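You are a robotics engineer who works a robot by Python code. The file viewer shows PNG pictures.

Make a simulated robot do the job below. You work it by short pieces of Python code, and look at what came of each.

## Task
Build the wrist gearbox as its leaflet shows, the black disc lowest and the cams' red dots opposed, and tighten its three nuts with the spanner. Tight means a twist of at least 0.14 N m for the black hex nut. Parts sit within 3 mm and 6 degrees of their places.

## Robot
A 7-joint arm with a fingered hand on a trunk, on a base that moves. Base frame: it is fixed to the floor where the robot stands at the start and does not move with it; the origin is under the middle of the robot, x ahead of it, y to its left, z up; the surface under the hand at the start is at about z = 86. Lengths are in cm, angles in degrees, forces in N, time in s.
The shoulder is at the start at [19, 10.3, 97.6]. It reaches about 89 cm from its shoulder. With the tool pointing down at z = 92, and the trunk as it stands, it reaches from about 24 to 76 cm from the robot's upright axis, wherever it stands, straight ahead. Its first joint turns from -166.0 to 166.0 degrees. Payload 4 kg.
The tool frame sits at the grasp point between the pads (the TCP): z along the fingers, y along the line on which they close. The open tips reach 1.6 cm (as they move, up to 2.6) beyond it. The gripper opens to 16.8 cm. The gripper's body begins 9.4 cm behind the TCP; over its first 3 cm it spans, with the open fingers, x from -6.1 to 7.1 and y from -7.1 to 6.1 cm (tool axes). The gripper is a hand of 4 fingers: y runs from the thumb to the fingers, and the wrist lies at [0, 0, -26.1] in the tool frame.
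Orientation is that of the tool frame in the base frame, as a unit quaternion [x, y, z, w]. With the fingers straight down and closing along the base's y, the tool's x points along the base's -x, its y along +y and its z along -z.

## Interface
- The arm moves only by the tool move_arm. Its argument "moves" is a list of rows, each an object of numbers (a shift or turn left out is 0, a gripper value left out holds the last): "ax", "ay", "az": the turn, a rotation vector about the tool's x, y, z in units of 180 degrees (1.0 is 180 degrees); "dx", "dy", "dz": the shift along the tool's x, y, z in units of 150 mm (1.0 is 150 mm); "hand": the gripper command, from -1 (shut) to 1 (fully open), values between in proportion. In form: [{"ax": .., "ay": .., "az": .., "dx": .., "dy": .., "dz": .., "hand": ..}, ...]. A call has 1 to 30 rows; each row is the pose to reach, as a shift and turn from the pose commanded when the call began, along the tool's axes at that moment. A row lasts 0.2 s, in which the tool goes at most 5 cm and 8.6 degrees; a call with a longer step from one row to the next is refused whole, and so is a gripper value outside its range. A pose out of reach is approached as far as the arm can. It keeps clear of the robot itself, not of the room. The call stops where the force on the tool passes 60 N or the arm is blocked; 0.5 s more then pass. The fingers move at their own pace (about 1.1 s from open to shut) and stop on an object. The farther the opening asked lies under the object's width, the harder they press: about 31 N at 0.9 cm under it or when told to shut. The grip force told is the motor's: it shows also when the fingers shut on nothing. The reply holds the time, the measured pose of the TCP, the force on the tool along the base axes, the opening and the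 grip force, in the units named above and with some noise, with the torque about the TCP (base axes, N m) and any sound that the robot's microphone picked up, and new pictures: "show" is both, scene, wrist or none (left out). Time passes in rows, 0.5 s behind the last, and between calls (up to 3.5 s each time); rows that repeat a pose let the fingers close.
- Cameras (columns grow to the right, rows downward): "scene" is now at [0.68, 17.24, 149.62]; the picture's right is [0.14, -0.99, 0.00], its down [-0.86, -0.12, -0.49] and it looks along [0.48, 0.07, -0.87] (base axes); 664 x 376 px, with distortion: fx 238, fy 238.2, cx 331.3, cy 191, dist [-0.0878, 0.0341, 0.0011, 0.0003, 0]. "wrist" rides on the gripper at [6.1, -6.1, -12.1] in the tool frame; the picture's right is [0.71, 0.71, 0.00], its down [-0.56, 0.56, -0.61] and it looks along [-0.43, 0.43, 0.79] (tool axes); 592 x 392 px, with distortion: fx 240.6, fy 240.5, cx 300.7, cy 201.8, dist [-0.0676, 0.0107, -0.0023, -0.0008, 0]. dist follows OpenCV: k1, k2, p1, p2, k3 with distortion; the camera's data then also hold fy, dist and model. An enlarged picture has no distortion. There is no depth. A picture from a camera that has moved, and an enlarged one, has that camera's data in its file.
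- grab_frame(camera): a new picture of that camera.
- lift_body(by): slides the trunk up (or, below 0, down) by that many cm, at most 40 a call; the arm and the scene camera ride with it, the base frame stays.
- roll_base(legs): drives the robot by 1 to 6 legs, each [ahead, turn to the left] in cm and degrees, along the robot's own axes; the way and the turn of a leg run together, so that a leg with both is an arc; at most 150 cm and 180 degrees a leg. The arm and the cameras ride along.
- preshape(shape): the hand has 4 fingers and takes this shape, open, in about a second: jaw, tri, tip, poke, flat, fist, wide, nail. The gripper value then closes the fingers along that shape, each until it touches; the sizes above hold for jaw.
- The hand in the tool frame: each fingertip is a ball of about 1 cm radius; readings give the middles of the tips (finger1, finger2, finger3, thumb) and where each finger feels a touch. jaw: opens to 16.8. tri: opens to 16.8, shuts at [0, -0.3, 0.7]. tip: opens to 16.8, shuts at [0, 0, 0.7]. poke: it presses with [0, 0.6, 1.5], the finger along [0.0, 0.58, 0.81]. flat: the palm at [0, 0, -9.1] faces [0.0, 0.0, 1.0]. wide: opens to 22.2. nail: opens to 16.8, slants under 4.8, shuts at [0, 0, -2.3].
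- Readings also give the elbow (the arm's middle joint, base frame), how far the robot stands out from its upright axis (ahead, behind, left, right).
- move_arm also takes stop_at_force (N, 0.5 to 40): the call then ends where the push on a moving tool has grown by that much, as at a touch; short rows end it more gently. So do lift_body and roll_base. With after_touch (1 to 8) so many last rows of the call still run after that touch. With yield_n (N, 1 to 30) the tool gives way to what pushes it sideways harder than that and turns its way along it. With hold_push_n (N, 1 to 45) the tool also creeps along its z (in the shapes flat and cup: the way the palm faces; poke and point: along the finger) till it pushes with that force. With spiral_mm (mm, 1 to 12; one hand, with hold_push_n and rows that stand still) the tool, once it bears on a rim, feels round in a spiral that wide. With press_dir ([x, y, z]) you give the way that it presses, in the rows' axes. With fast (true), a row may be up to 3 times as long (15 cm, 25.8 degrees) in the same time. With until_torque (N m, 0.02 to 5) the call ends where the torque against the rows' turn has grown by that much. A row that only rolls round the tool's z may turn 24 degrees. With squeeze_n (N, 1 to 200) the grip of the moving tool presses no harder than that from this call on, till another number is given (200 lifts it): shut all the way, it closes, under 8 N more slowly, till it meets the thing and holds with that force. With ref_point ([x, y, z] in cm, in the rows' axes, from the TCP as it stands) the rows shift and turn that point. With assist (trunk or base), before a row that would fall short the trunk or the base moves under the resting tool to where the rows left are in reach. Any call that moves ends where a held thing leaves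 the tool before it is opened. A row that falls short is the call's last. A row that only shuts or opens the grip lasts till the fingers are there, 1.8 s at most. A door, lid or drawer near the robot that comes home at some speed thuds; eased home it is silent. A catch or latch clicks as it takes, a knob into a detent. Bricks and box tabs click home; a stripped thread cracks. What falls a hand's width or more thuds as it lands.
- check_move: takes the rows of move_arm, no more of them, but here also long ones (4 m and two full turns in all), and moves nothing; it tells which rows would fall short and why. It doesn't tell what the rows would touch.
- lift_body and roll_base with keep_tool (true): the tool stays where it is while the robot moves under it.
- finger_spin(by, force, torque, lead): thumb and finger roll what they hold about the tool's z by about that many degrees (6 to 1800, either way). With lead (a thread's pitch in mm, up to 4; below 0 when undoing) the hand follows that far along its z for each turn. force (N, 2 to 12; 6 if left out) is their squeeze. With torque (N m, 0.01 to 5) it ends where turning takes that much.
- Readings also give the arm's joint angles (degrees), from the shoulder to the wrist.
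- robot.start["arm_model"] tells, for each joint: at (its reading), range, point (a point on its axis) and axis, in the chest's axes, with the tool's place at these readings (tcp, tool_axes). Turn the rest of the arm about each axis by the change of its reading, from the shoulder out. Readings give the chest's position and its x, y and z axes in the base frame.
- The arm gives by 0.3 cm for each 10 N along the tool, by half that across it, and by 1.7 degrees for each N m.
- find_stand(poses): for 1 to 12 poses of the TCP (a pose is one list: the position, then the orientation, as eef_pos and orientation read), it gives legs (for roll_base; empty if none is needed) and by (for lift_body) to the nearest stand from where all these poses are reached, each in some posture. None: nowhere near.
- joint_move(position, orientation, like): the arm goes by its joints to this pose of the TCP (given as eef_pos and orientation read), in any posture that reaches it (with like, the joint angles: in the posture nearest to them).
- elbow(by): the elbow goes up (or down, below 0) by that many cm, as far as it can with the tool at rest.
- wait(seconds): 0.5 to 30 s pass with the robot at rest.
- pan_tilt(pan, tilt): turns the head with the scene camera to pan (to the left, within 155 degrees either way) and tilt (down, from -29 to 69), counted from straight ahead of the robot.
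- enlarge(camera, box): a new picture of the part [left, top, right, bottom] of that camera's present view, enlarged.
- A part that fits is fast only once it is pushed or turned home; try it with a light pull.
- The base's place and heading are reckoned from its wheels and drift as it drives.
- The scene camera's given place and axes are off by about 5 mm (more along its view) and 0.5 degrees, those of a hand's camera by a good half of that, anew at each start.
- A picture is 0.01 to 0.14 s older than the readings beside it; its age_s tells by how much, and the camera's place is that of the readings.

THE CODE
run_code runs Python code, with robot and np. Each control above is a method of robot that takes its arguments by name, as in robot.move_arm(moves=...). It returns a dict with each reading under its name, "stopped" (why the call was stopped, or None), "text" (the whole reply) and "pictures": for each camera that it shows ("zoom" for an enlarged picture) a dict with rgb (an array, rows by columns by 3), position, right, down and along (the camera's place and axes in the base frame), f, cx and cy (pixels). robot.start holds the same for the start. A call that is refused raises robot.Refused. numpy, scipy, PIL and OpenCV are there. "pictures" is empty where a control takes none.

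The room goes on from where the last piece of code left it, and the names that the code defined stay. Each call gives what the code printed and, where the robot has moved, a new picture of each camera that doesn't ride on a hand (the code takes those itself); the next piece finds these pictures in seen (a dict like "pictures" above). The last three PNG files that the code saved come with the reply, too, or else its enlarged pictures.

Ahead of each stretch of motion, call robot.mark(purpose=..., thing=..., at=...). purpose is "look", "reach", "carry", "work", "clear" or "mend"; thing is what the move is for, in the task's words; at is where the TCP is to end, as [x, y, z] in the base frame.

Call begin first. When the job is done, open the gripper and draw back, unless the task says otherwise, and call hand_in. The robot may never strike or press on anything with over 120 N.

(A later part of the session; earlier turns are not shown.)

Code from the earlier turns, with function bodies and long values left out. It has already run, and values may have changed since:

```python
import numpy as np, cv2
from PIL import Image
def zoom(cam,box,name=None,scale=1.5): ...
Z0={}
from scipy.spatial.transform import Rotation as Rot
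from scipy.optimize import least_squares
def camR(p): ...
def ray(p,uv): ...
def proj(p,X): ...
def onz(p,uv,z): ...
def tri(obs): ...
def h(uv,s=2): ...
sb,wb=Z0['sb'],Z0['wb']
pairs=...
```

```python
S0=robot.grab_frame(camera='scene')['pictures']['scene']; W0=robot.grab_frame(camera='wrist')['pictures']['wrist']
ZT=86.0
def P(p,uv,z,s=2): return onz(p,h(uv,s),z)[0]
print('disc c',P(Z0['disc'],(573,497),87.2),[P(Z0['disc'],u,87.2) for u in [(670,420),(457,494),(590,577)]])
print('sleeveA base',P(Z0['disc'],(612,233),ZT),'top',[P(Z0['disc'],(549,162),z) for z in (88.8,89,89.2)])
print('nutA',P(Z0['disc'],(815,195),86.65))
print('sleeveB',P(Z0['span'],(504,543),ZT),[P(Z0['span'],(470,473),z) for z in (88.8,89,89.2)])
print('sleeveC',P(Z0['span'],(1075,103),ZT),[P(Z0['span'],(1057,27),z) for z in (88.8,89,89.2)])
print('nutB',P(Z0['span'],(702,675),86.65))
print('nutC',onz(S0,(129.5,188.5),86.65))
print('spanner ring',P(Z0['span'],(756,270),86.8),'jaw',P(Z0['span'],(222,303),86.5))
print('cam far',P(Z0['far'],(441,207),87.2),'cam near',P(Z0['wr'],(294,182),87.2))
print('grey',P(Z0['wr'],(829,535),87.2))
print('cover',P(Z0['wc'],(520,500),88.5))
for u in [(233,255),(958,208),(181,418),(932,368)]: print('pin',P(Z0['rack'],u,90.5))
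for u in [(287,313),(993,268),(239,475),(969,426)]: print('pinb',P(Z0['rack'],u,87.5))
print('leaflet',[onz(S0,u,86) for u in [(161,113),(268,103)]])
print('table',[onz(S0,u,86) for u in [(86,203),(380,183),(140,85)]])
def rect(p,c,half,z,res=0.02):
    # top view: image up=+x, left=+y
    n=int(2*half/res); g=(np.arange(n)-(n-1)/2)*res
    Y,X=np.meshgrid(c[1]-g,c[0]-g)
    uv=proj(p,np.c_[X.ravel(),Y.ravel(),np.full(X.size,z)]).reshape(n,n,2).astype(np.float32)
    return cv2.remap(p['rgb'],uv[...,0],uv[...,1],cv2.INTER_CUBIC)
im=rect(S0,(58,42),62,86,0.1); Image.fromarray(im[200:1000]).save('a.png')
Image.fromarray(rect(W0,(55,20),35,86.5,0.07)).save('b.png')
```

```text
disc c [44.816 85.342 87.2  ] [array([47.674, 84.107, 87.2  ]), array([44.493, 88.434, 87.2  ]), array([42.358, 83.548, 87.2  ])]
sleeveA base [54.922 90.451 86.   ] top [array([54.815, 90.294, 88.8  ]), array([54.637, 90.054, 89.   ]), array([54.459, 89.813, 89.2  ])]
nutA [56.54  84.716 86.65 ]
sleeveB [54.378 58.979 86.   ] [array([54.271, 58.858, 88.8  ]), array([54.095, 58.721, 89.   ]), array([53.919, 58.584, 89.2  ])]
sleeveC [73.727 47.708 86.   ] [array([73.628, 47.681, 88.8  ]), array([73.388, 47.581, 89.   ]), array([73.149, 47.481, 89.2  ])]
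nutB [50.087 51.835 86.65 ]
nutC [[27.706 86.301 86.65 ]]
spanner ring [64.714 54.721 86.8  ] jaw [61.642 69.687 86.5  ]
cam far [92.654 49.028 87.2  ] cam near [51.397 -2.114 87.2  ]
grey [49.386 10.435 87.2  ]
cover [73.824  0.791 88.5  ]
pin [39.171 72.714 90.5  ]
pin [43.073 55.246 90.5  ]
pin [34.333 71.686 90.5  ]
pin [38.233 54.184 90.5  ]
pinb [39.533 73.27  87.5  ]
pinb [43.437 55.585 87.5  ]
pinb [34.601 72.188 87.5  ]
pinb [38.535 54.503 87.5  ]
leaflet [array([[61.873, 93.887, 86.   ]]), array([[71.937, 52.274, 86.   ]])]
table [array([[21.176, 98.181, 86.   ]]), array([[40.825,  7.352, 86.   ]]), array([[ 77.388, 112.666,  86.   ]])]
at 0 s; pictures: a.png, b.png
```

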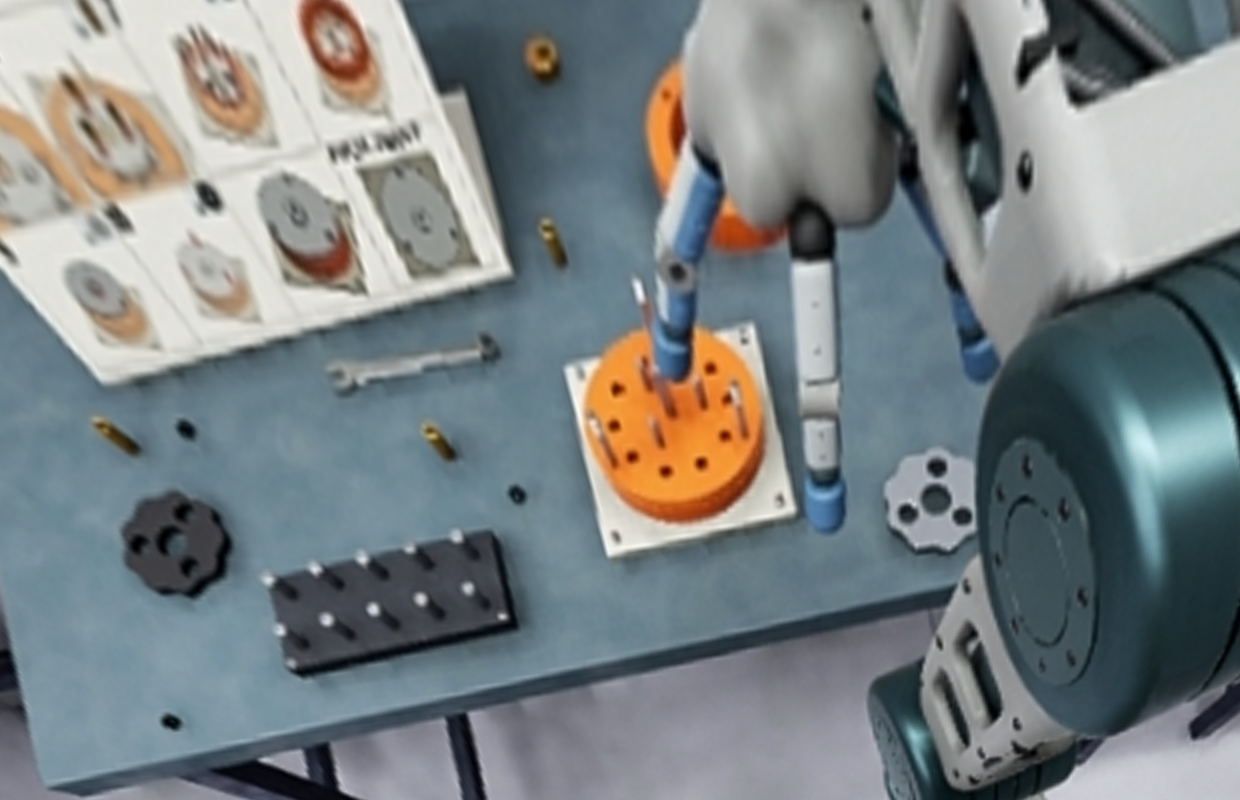

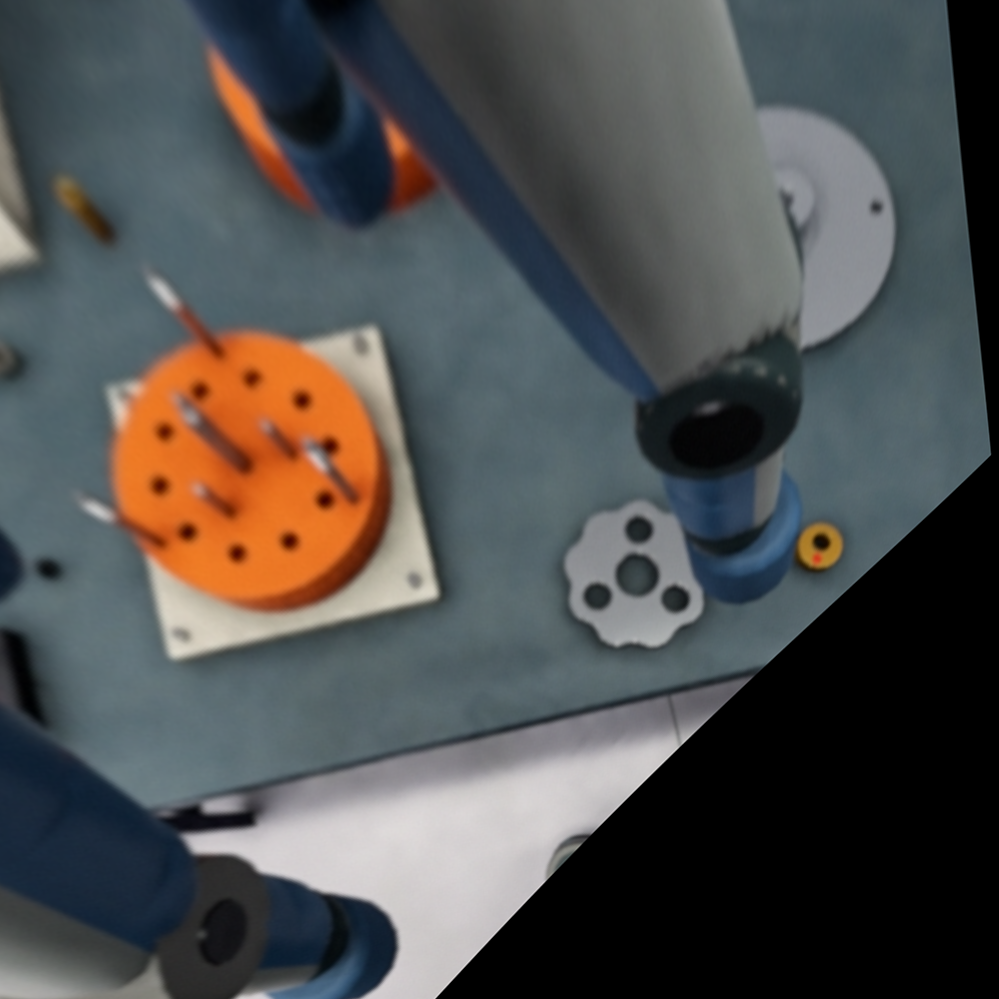

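```python
TH=np.radians(12.4)
def uv2xy(u,v): return np.array([u*np.cos(TH)-v*np.sin(TH),u*np.sin(TH)+v*np.cos(TH)])
def xy2uv(x,y): return np.array([x*np.cos(TH)+y*np.sin(TH),-x*np.sin(TH)+y*np.cos(TH)])
R0=Rot.from_quat([0,1,0,0])
def down(yaw): return Rot.from_euler('z',yaw,degrees=True)*R0
parts={'base':(55,35.4),'black':(44.8,85.3),'slA':(54.9,90.5),'nutA':(56.5,84.7),'nutC':(27.7,86.3),'camF':(92.7,49),'camN':(51.4,-2.1),'grey':(49.4,10.4),'cover':(74,.8),'pin':(38.2,54.2)}
def pose(xy,z,yaw=0): return [float(xy[0]),float(xy[1]),float(z)]+[float(q) for q in down(yaw).as_quat()]
print(robot.find_stand(poses=[pose(p,88) for p in parts.values()])['text'])
print(robot.find_stand(poses=[pose(p,88) for k,p in parts.items() if k!='camF'])['text'])
p=zoom('scene',[270,190,520,376],'a.png',2)
for X in [(6,0,89.75),(19.02,10.29,97.75),(19.02,10.29,105.7),(0,0,0),(0,0,30),(25,0,30),(25,25,30),(25,-25,30)]: print(X,proj(p,X)*2)
Image.fromarray(S0['rgb']).resize((1328,752),Image.LANCZOS).save('b.png')
```

```text
legs: None
by: None
legs: None
by: None
(6, 0, 89.75) [[707.097 458.043]]
(19.02, 10.29, 97.75) [[563.813 179.19 ]]
(19.02, 10.29, 105.7) [[587.528 129.327]]
(0, 0, 0) [[524.28 539.52]]
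(0, 0, 30) [[554.856 545.749]]
(25, 0, 30) [[566.075 317.142]]
(25, 25, 30) [[369.824 289.417]]
(25, -25, 30) [[768.066 345.679]]
at 0 s; pictures: scene, a.png, b.png
```

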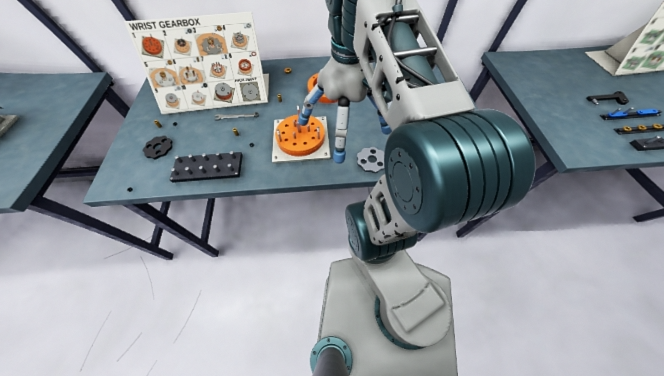

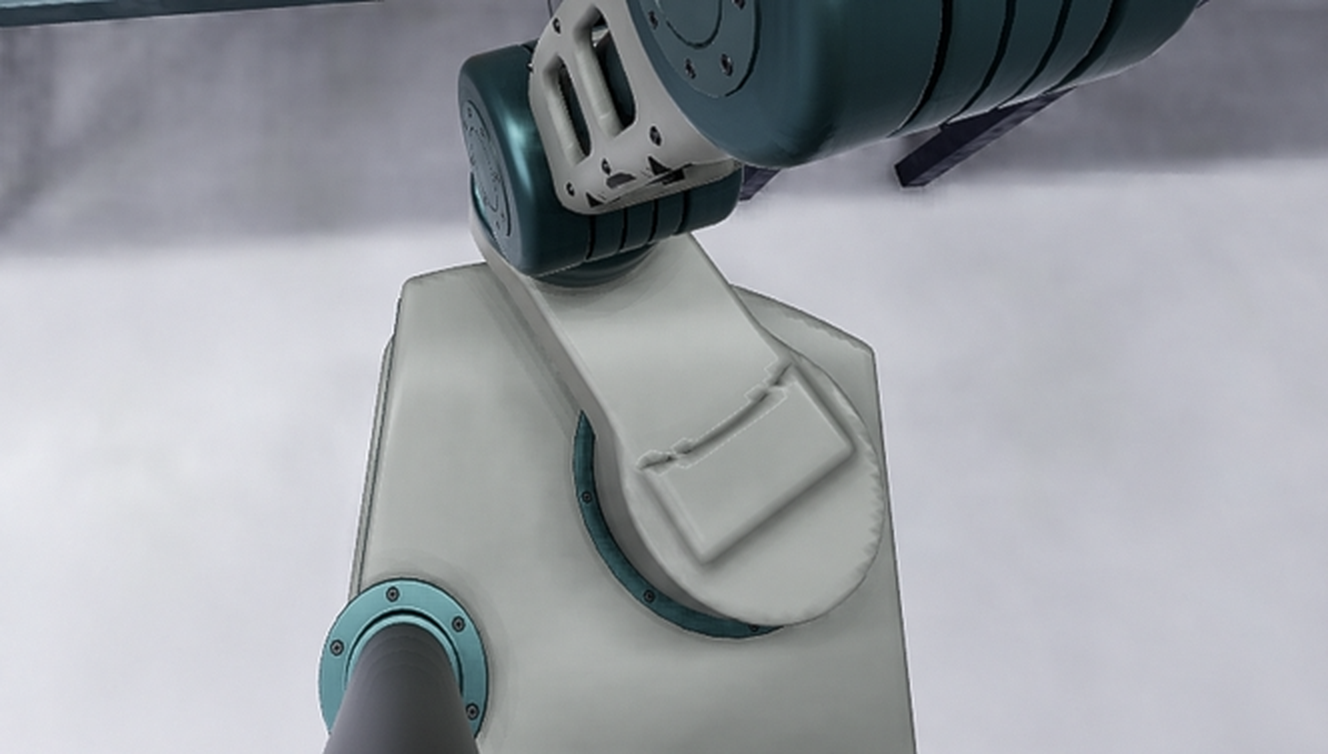

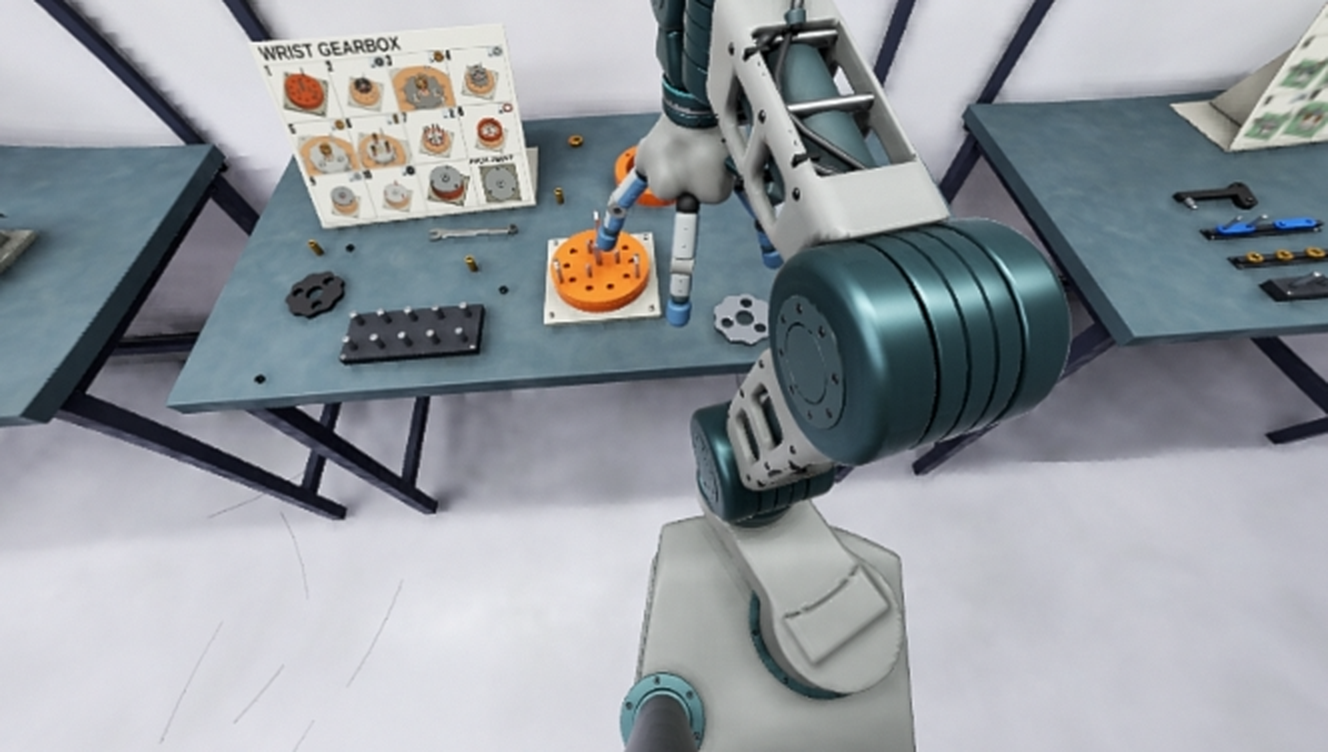

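```python
for z in (85,88):
    print(z,[onz(S0,h(u),z)[0][:2] for u in [(665,525),(700,517),(835,527),(897,553),(913,750),(638,670),(653,560)]])
print('legs',[xy2uv(*onz(S0,h(u),0)[0][:2]) for u in [(432,512),(340,517),(920,472),(835,480)]])
print('right table',[xy2uv(*onz(S0,h(u),86)[0][:2]) for u in [(1130,340),(968,105)]])
print('left table',[xy2uv(*onz(S0,h(u),86)[0][:2]) for u in [(25,417),(215,146)]])
for k,p in parts.items():
    print(k,robot.find_stand(poses=[pose(p,88),pose(parts['base'],92)])['text'].replace('\n',' '))
print(robot.find_stand(poses=[pose(parts[k],88) for k in ['base','black','slA','nutA','nutC','pin','grey','camN']])['text'])
print(robot.find_stand(poses=[pose(parts[k],88) for k in ['base','black','slA','nutA','nutC','pin']])['text'])
print(robot.find_stand(poses=[pose(parts[k],88) for k in ['base','camF','grey','camN','cover']])['text'])
```

```text
85 [array([14.835, 18.923]), array([16.534, 14.381]), array([17.511, -3.877]), array([ 15.053, -12.121]), array([ -6.621, -12.191]), array([-2.643, 19.791]), array([10.14, 19.86])]
88 [array([14.178, 18.845]), array([15.798, 14.514]), array([16.73 , -2.897]), array([ 14.386, -10.758]), array([ -6.282, -10.824]), array([-2.489, 19.673]), array([ 9.701, 19.738])]
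legs [array([46.451, 87.387]), array([ 46.689, 117.71 ]), array([ 46.88 , -72.689]), array([ 46.859, -43.145])]
right table [array([ 41.848, -66.447]), array([111.707, -66.983])]
left table [array([ 41.749, 111.96 ]), array([110.471, 111.947])]
base legs: [] by: 0.0
black legs: [[0.0, 76.0], [30.92, 0.0], [0.0, -76.0]] by: 0.0
slA legs: [[0.0, 80.5], [45.62, 0.0], [0.0, -80.5]] by: 0.0
nutA legs: [[0.0, 78.7], [38.24, 0.0], [0.0, -78.7]] by: 0.0
nutC legs: [[0.0, -90.0], [-30.0, 0.0], [0.0, 90.0]] by: 0.0
camF legs: [[0.0, 21.8], [40.39, 0.0], [0.0, -21.8]] by: -20.0
camN legs: [] by: 0.0
grey legs: [] by: 0.0
cover legs: [[0.0, -45.0], [10.61, 0.0], [0.0, 45.0]] by: 0.0
pin legs: [] by: 0.0
legs: [[0.0, 63.4], [33.54, 0.0], [0.0, -48.4]]
by: 0.0
legs: [[0.0, 80.5], [45.62, 0.0], [0.0, -80.5]]
by: 0.0
legs: [[0.0, 21.8], [40.39, 0.0], [0.0, -21.8]]
by: -20.0
at 0 s; pictures: scene
```

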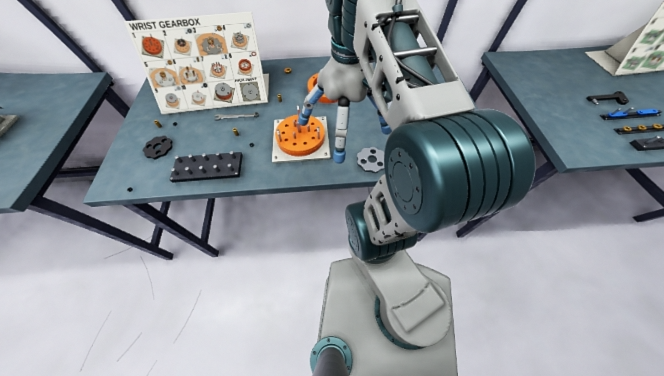

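```python
L=[]
for i in range(6):
    r=robot.grab_frame(camera='wrist'); p=r['pictures']['wrist']
    print({k:v for k,v in r.items() if k not in('pictures','text')} if i==0 else '', p['position'],p['along'],p['age_s'])
print(r['text'])
r=robot.enlarge(camera='wrist',box=[250,170,349,235]); print(r.keys(), r['text']); print({k:v for k,v in r['pictures']['zoom'].items() if k!='rgb'})
r=robot.check_move(moves=[{'dx':-0.1}]); print(r)
import time
```

```text
{'stopped': None, 'taken': ''} [ 34.37  13.69 122.41] [ 0.434  0.434 -0.789] 0.04
 [ 34.37  13.69 122.41] [ 0.434  0.434 -0.789] 0.04
 [ 34.37  13.69 122.41] [ 0.434  0.434 -0.789] 0.04
 [ 34.37  13.69 122.41] [ 0.434  0.434 -0.789] 0.04
 [ 34.37  13.69 122.41] [ 0.434  0.434 -0.789] 0.04
 [ 34.37  13.69 122.41] [ 0.434  0.434 -0.789] 0.04
taken
dict_keys(['stopped', 'text', '5.95 times; it has an f, cx and cy of its own', 'pictures']) 5.95 times; it has an f, cx and cy of its own
{'position': array([ 34.37,  13.69, 122.41]), 'right': array([-0.707,  0.707, -0.   ]), 'down': array([0.558, 0.558, 0.614]), 'along': array([ 0.434,  0.434, -0.789]), 'f': 1431.7, 'cx': 302.7, 'cy': 191.8, 'age_s': 0.04}
{'stopped': None, 'text': 'every row is in reach\nfingertips at the last pose, as now bent (base frame): [[32.7, 19.8, 109.7], [42.0, 29.1, 109.7], [51.3, 19.8, 109.7], [42.0, 10.5, 109.7]]', 'every row is in reach': '', 'fingertips at the last pose, as now bent (base frame)': [[32.7, 19.8, 109.7], [42.0, 29.1, 109.7], [51.3, 19.8, 109.7], [42.0, 10.5, 109.7]], 'pictures': {}}
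at 0 s; pictures: scene, 046_zoom.png
```

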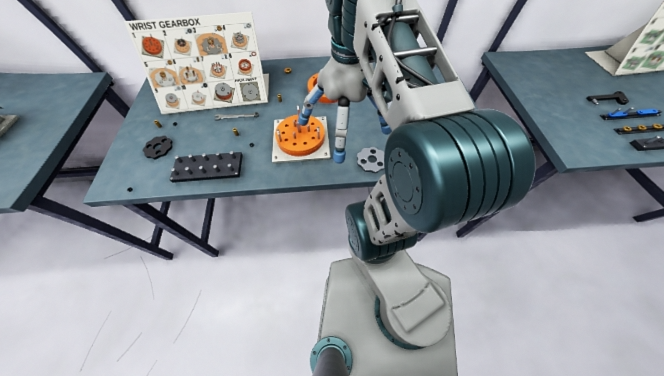

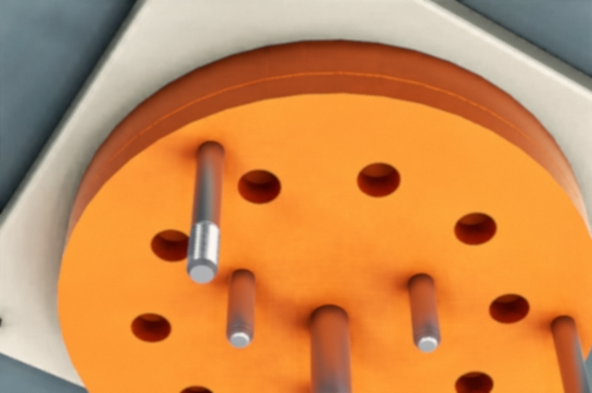

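```python
from scipy.ndimage import map_coordinates, gaussian_filter
def circ(c,r,z,n=48,a0=0,a1=360):
    t=np.radians(np.linspace(a0,a1,n,endpoint=(a1-a0)<360))
    return np.c_[c[0]+r*np.cos(t),c[1]+r*np.sin(t),np.full(n,z)]
def zat(cam,X,size=None,ref=None):
    "6x zoom centred on 3D point X"
    if ref is None: ref=robot.grab_frame(camera=cam)['pictures'][cam]
    H,W=ref['rgb'].shape[:2]; u,v=proj(ref,X)[0]
    w=size or W/6; hh=w*H/W
    l=int(round(np.clip(u-w/2,0,W-w))); t=int(round(np.clip(v-hh/2,0,H-hh)))
    return robot.enlarge(camera=cam,box=[l,t,min(W,int(round(l+w))),min(H,int(round(t+hh)))])['pictures']['zoom']
def show(p,name,curves=(),s=2,pts=(),crop=None,gain=1.0):
    rgb=p['rgb']
    if gain!=1: rgb=(255*(rgb/255.)**(1/gain)).astype(np.uint8)
    im=cv2.resize(rgb,None,fx=s,fy=s,interpolation=cv2.INTER_CUBIC).copy()
    for i,c in enumerate(curves):
        for q in (proj(p,c)+0.5)*s-0.5:
            if np.all(np.abs(q)<1e4): cv2.circle(im,(int(q[0]*16),int(q[1]*16)),16,[(0,255,0),(255,0,255),(0,255,255)][i%3] if False else (0,255,0),-1,cv2.LINE_AA,4)
    for q in pts:
        q=(np.array(q)+0.5)*s-0.5; cv2.circle(im,(int(q[0]*16),int(q[1]*16)),16,(255,0,255),-1,cv2.LINE_AA,4)
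    if crop: im=im[crop[1]:crop[3],crop[0]:crop[2]]
    if name: Image.fromarray(im).save(name)
    return im
def feat(p,kind='rgb',sig=0.8):
    key='_f'+str(kind)+str(sig)
    if key not in p:
        a=p['rgb'].astype(np.float32)
        if kind=='gray': a=a.mean(2,keepdims=True)
        p[key]=gaussian_filter(a,(sig,sig,0))
    return p[key]
def findedges(p,C,rng,kind='rgb',thr=3,closed=True):
    uv=proj(p,C); t=np.gradient(uv,axis=0)
    if closed: t=np.roll(uv,-1,0)-np.roll(uv,1,0)
    t/=np.linalg.norm(t,axis=1)[:,None]+1e-9; n=np.c_[t[:,1],-t[:,0]]
    s=np.arange(-rng-1,rng+1.01,0.25); Q=uv[:,None]+n[:,None]*s[None,:,None]
    F=feat(p,kind); H,W=F.shape[:2]
    V=np.stack([map_coordinates(F[...,k],[Q[...,1],Q[...,0]],order=1,mode='nearest') for k in range(F.shape[2])],-1)
    G=np.linalg.norm(V[:,4:]-V[:,:-4],axis=2); s2=s[2:-2]
    k=np.argmax(G*np.exp(-0.5*(s2/(1.5*rng))**2),1); ar=np.arange(len(k)); g=G[ar,k]
    off=np.zeros(len(k))
    for i in ar:
        a=k[i];b=k[i]
        while a>0 and G[i,a-1]>0.6*g[i] and k[i]-a<10: a-=1
        while b<G.shape[1]-1 and G[i,b+1]>0.6*g[i] and b-k[i]<10: b+=1
        w=G[i,a:b+1]-0.6*g[i]+1e-6; off[i]=(w*s2[a:b+1]).sum()/w.sum()
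    E=uv+n*off[:,None]
    ok=(g>thr)&(k>0)&(k<G.shape[1]-1)&(E[:,0]>2)&(E[:,1]>2)&(E[:,0]<W-3)&(E[:,1]<H-3)
    return E,n,ok
def efit(model,x0,rngs=(8,5,3,2),free=None,kind='rgb',thr=4,prior=None,verbose=True):
    "model(x)-> list of (pic, curve3D, closed[,mask])"
    x=np.array(x0,float); free=list(range(len(x))) if free is None else list(free)
    for rng in rngs:
        D=[]
        for m in model(x):
            E,n,ok=findedges(m[0],m[1],rng,kind,thr,m[2])
            if len(m)>3: ok&=m[3]
            D.append((E,n,ok))
        def res(y):
            xx=x.copy(); xx[free]=y
            r=[(((proj(m[0],m[1])-E)*n).sum(1))[ok] for m,(E,n,ok) in zip(model(xx),D)]
            if prior is not None: r.append(prior(xx))
            return np.concatenate(r)
        s=least_squares(res,x[free],loss='cauchy',f_scale=max(0.3,rng/6),x_scale='jac'); x[free]=s.x
    r=s.fun
    if verbose: print('fit n',len(r),'med|r| %.2f'%np.median(np.abs(r)),'inl %.2f'%np.mean(np.abs(r)<0.7))
    efit.last=D
    return x
def pol(c,r,a): return np.array([c[0]+r*np.cos(np.radians(a)),c[1]+r*np.sin(np.radians(a))])
# base: angle a0 = direction of the single post (towards the robot's right)
def basemodel(pics):
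    def m(x):
        cx,cy,z,a0,Rh,rh,Ro=x[:7]; out=[]
        for p in pics:
            for k in range(10): out.append((p,circ(pol((cx,cy),Rh,a0+36*k),rh,z,24),True))
            out.append((p,circ((cx,cy),Ro,z,120),True))
        return out
    return m
for p,nm in((wb,'a.png'),(sb,'b.png')):
    x=efit(basemodel([p]),[55.0,35.5,90,-77,5.46,0.62,8.1],free=[0,1,3,4,5,6]); print(x)
    show(p,nm,[m[1] for m in basemodel([p])(x)])
```

```text
fit n 358 med|r| 0.17 inl 0.96
[ 55.123  35.564  90.    -76.984   5.528   0.585   8.332]
fit n 335 med|r| 0.17 inl 0.93
[ 54.925  35.438  90.    -77.501   5.508   0.613   8.297]
at 0 s; pictures: a.png, b.png
```

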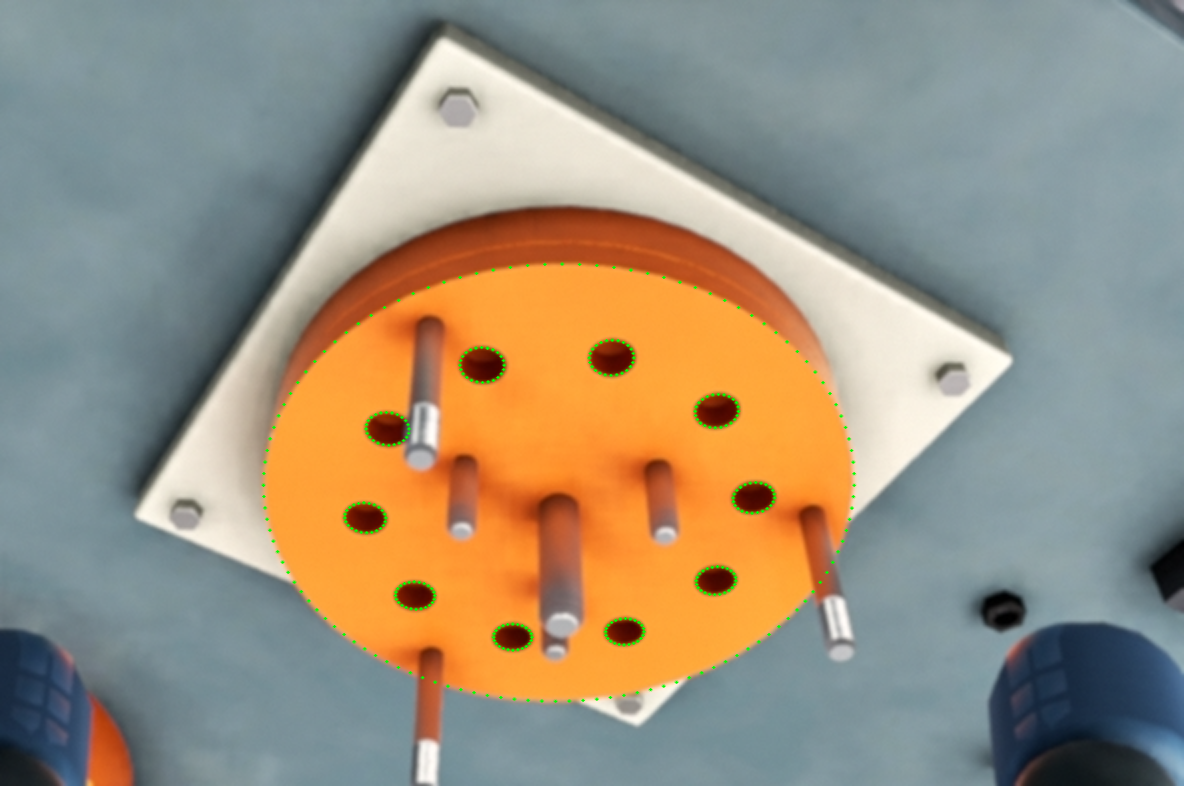

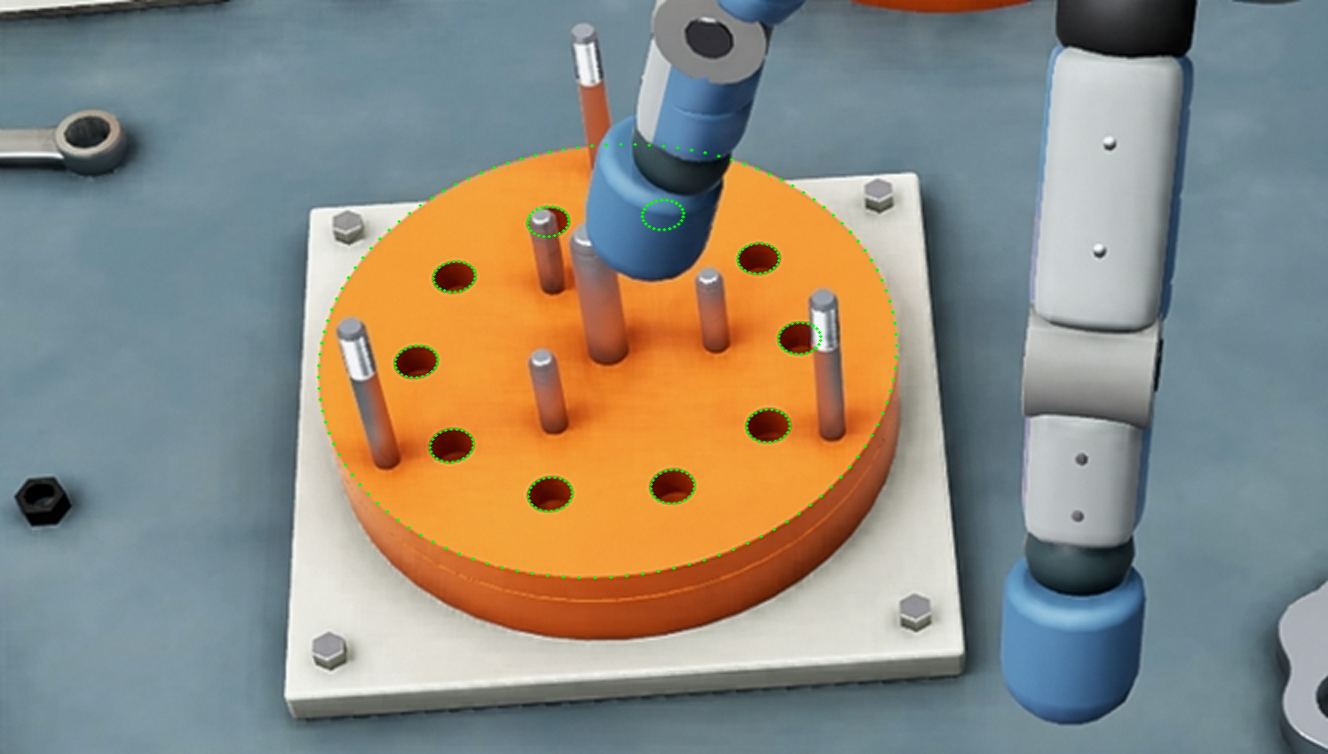

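```python
def feat(p,kind='rgb',sig=0.8):
    key='_g'+str(kind)+str(sig)
    if key not in p:
        a=p['rgb'].astype(np.float32)/255
        a=255*a**GAM
        if kind=='gray': a=a.mean(2,keepdims=True)
        p[key]=gaussian_filter(a,(sig,sig,0))
    return p[key]
GAM=2.2
for p in (wb,sb):
    print(efit(basemodel([p]),[55.0,35.5,90.05,-77,5.46,0.62,8.1],free=[0,1,3,4,5,6]))
def cyc(c,ang,z,R=5.5,e=0.3,r=0.63,n=180):
    # valley at direction ang
    t=np.linspace(0,2*np.pi,n,endpoint=False); N=10
    x=R*np.cos(t)-e*np.cos(N*t); y=R*np.sin(t)-e*np.sin(N*t)
    dx=-R*np.sin(t)+e*N*np.sin(N*t); dy=R*np.cos(t)-e*N*np.cos(N*t); l=np.hypot(dx,dy)
    x=x-r*dy/l; y=y+r*dx/l; a=np.radians(ang)
    return np.c_[c[0]+x*np.cos(a)-y*np.sin(a),c[1]+x*np.sin(a)+y*np.cos(a),np.full(n,z)]
def discmodel(pics):
    def m(x):
        cx,cy,z,a,ph,Rp,rp,rc,e,r=x[:10]; out=[]
        for p in pics:
            out.append((p,cyc((cx,cy),a+ph,z,5.5,e,r),True)); out.append((p,circ((cx,cy),rc,z,48),True))
            for k in range(3): out.append((p,circ(pol((cx,cy),Rp,a+120*k),rp,z,32),True))
        return out
    return m
g=Z0['wr']
print([P(g,u,87.2) for u in [(772,406),(948,572),(764,618)]])
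xg=efit(discmodel([g]),[49.39,10.43,87.2,-3,20,3.1,0.95,1.5,0.3,0.65],free=[0,1,3,4,5,6,7,8,9],rngs=(10,8,5,3,2)); print(xg)
d=Z0['disc']
xb=efit(discmodel([d]),[44.82,85.34,87.2,-23.5,0,3.1,0.95,1.5,0.3,0.65],free=[0,1,3,4,5,6,7,8,9],rngs=(4,3,2),thr=1); print(xb)
def cammodel(pics):
    def m(x):
        cx,cy,z,a,R,e,r,dr,rd=x[:9]; out=[]
        for p in pics:
            out+= [(p,circ((cx,cy),R,z,60),True),(p,circ(pol((cx,cy),-e,a),r,z,32),True),(p,circ(pol((cx,cy),dr,a),rd,z,16),True)]
        return out
    return m
xc=efit(cammodel([g]),[51.4,-2.1,87.2,168,1.48,0.3,0.62,0.95,0.3],free=[0,1,3,4,5,6,7,8]); print(xc)
show(g,'a.png',[m[1] for m in discmodel([g])(xg)+cammodel([g])(xc)]); show(d,'b.png',[m[1] for m in discmodel([d])(xb)],gain=1.5);
```

```text
fit n 358 med|r| 0.17 inl 0.97
[ 55.09   35.534  90.05  -76.978   5.518   0.612   8.321]
fit n 334 med|r| 0.18 inl 0.93
[ 54.881  35.426  90.05  -77.496   5.503   0.622   8.294]
[array([47.764,  7.833, 87.2  ]), array([47.948, 13.177, 87.2  ]), array([52.498, 10.317, 87.2  ])]
fit n 300 med|r| 0.11 inl 0.97
[49.438 10.467 87.2   -2.078 19.965  3.103  1.009  1.547  0.244  0.674]
fit n 323 med|r| 0.15 inl 0.96
[ 44.834  85.362  87.2   -23.759  -0.113   3.086   0.993   1.527   0.245   0.681]
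fit n 104 med|r| 0.14 inl 0.94
[ 51.447  -2.126  87.2   165.784   1.478   0.247   0.643   1.069   0.432]
at 0 s; pictures: a.png, b.png
```

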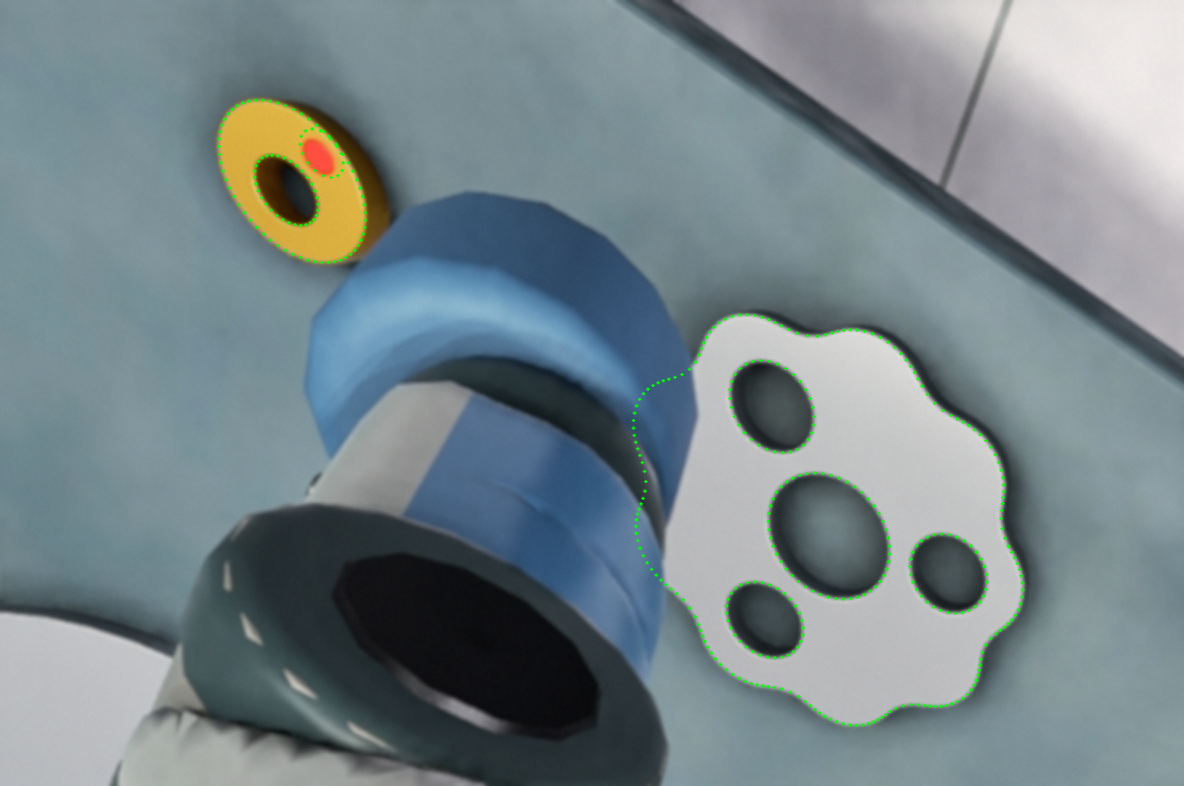

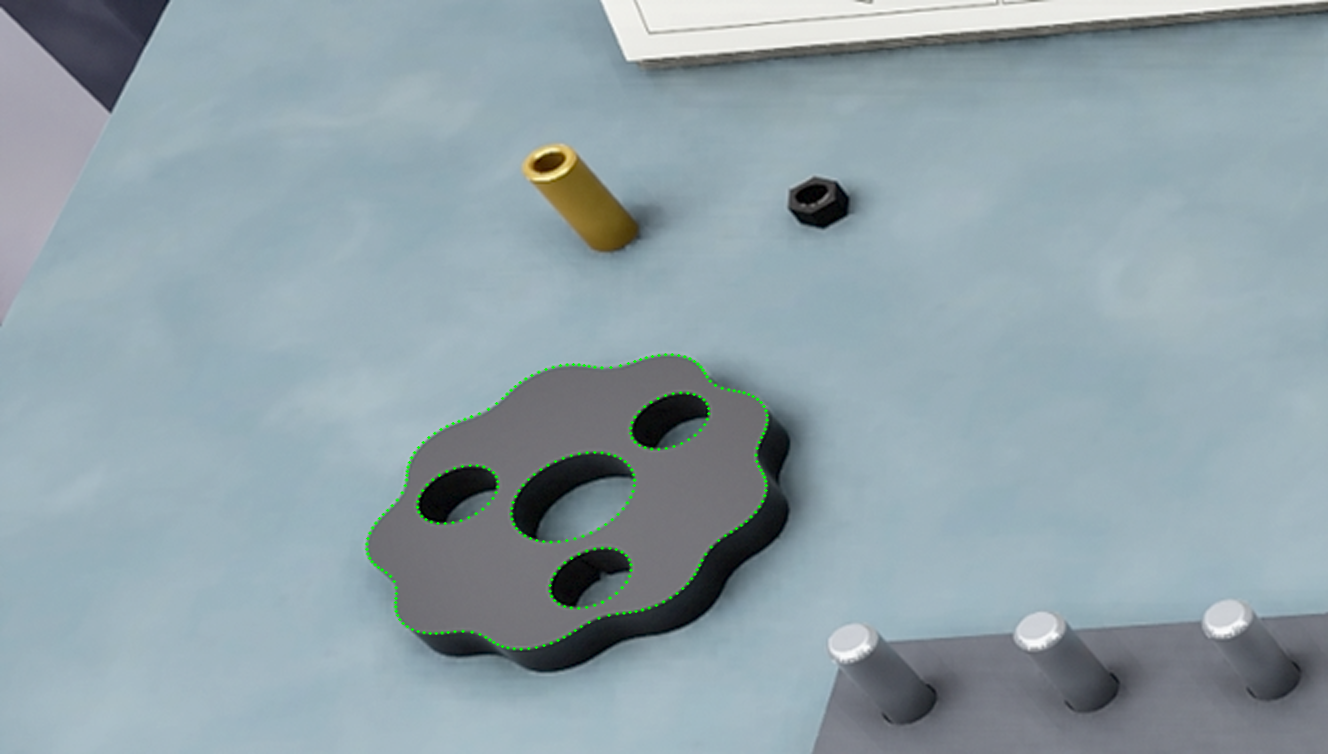

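```python
Z0['leafTL']=zoom('scene',[115,5,225,68]); Z0['leafTR']=zoom('scene',[200,2,310,65]); Z0['nutC']=zoom('scene',[80,155,190,218])
TH=np.radians(12.7)
ut,vt=19.0,28.5; ph=np.radians(82.2)
A=np.array([[np.sin(ph),np.cos(ph)],[1-np.cos(ph),np.sin(ph)]]); Rr,dd=np.linalg.solve(A,[ut,vt]); print(Rr,dd)
xy=uv2xy(ut+40.5,vt+19.8)
robot.mark(purpose='reach',thing='black disc',at=[float(xy[0]),float(xy[1]),110.5])
r=robot.roll_base(legs=[[0,95.0],[float(dd),0],[float(Rr*ph),-82.2]]); print(r['text'])
```

```text
17.304853214473656 13.670163377772829
t: 8.9
eef_pos: [45.96, 62.71, 110.51]
orientation: [-0.129, 0.992, 0.0, 0.001]
ft_force: [0.5, 0.5, 1.0]
ft_torque: [-0.05, -0.03, 0.01]
grip_width: 16.81
finger_force: 0.0
shape: jaw
fingertips: [[9.26, 0.01, 0.71], [-0.02, 9.28, 0.7], [-9.33, 0.04, 0.76], [0.01, -9.34, 0.72]]
joint angles: [-38.3, 14.4, -18.5, 106.0, 0.0, 92.5, -66.1]
elbow: [23.86, 45.36, 131.56]
trunk travel left (down, up): [-54.0, 5.0]
robot x, y, heading: [11.87, 33.08, 14.8]
stands out: [51.0, 26.1, 30.4, 26.7]
chest position: [11.85, 33.13, 105.56]
chest axes: [[0.9666, 0.2561, 0.0005], [-0.2561, 0.9666, -0.0003], [-0.0005, 0.0002, 1.0]]
head pan, tilt: [7.8, 60.8]
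cut short: leg 3
at 9 s; pictures: scene, 049_zoom.png, 050_zoom.png, 051_zoom.png
```

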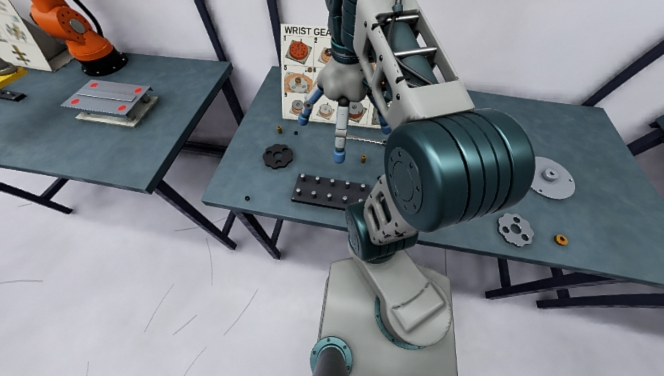

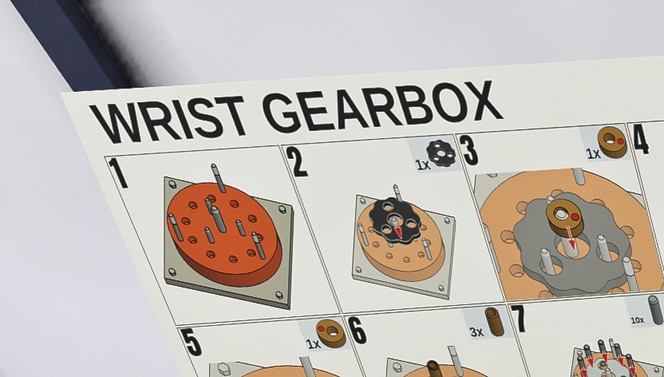

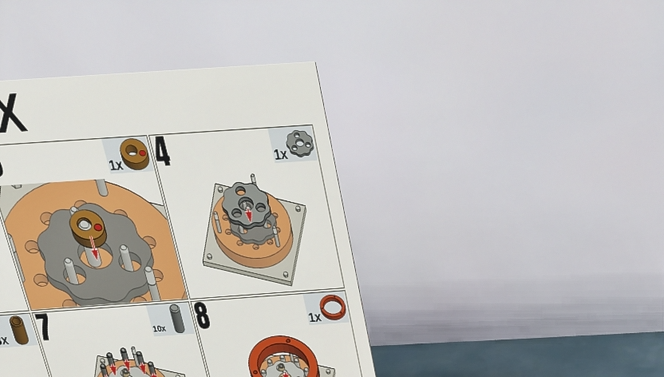

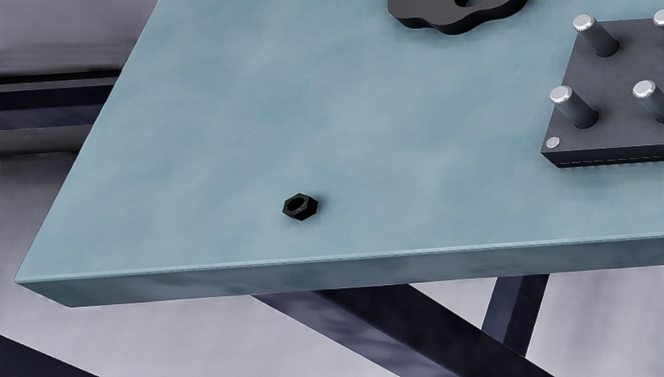

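```python
print(r['stopped'], r.get('cut short'))
RD=r
S1=seen['scene']; W1=robot.grab_frame(camera='wrist')['pictures']['wrist']
print({k:v for k,v in S1.items() if k!='rgb'})
show(S1,'a.png'); show(W1,'b.png')
for u in [(202,201),(340,228),(500,256),(660,284)]: print(onz(S1,u,86)[0],xy2uv(*onz(S1,u,86)[0][:2]))
Z1={}
Z1['disc']=zoom('scene',[235,115,345,178],'c.png',2)
```

```text
None leg 3
{'position': array([  8.04,  49.96, 149.62]), 'right': array([ 0.385, -0.923,  0.   ]), 'down': array([-0.805, -0.337, -0.488]), 'along': array([ 0.451,  0.188, -0.873]), 'f': 238.0, 'cx': 331.3, 'cy': 191.0, 'fy': 238.2, 'dist': array([-0.088,  0.034,  0.001,  0.   ,  0.   ]), 'model': 'radial', 'age_s': 0.025}
[22.384 98.882 86.   ] [43.575 91.541]
[30.795 56.776 86.   ] [42.524 48.617]
[39.925 12.882 86.   ] [41.781  3.79 ]
[ 48.362 -24.975  86.   ] [ 41.688 -34.997]
at 9 s; pictures: a.png, b.png, c.png
```

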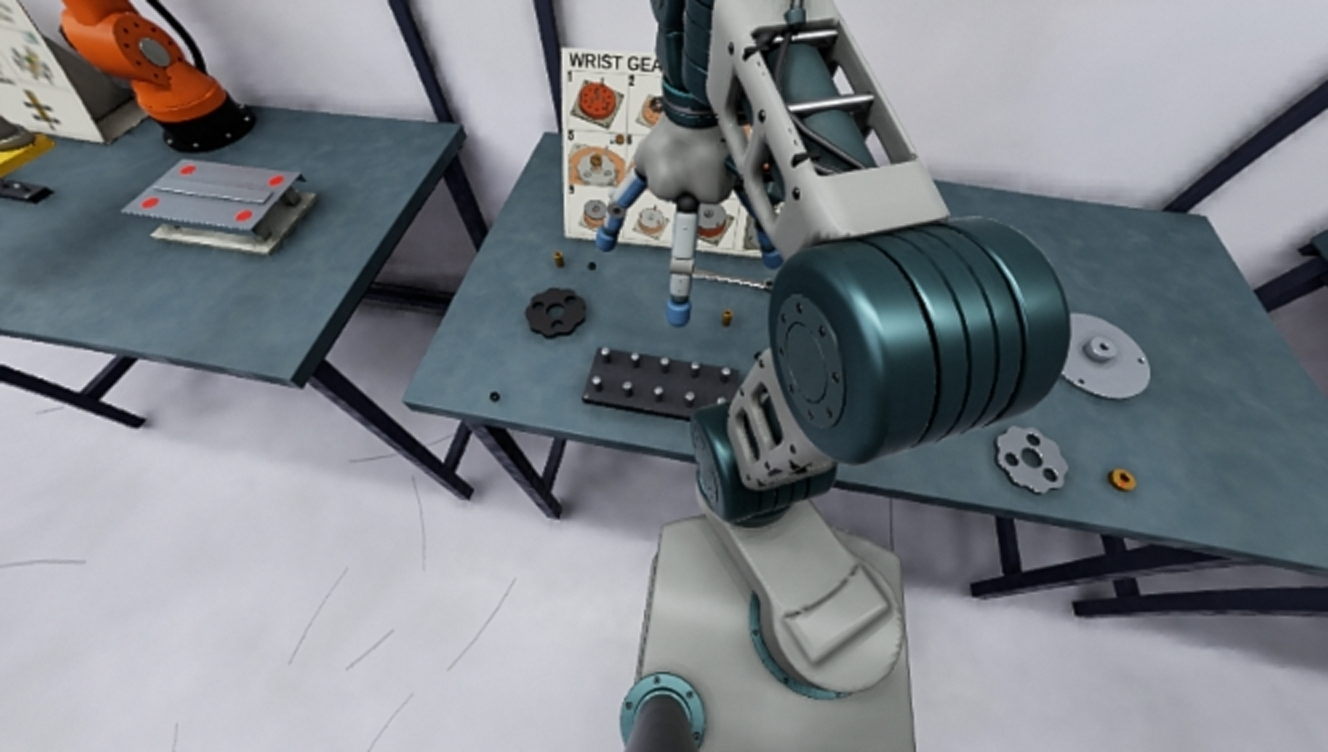

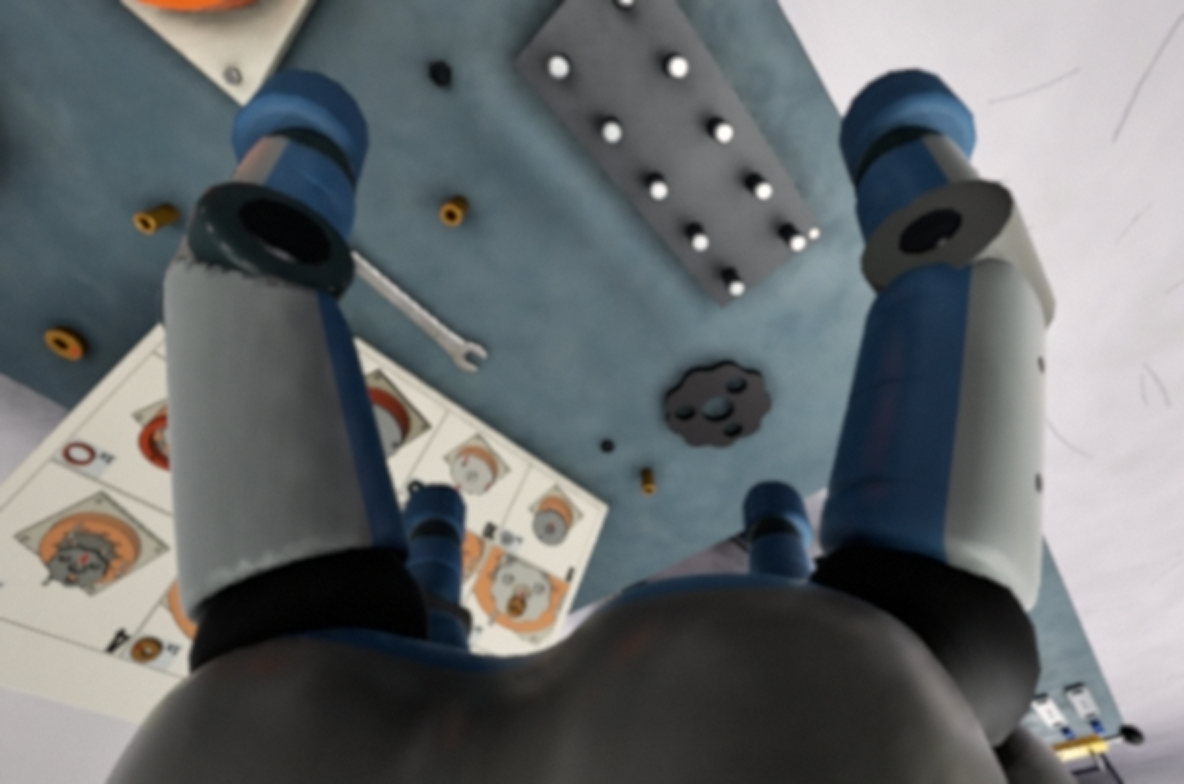

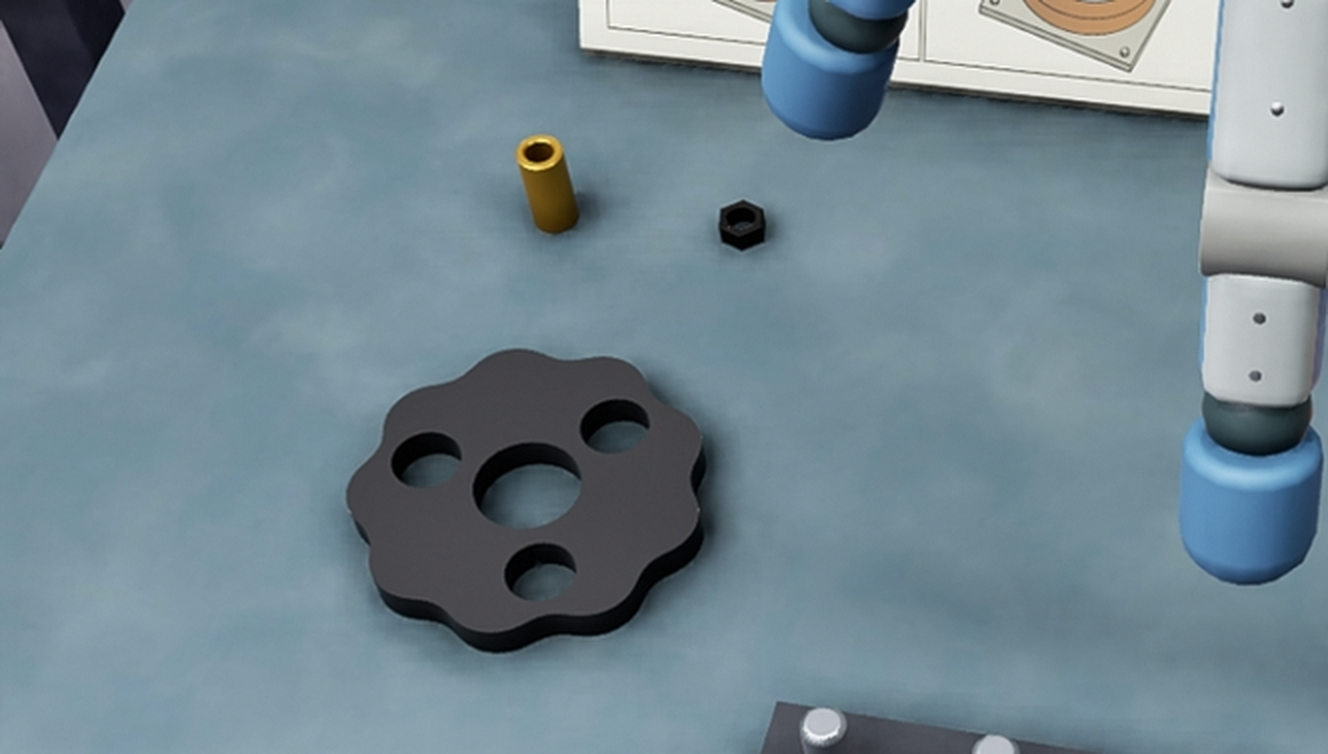

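```python
Z1['wdisc']=zoom('wrist',[290,172,400,252],'a.png',2)
Z1['wrack']=zoom('wrist',[250,0,420,160],'b.png',2)
Z1['wspan']=zoom('wrist',[160,85,290,195],'c.png',2)
```

```text
at 9 s; pictures: a.png, b.png, c.png
```

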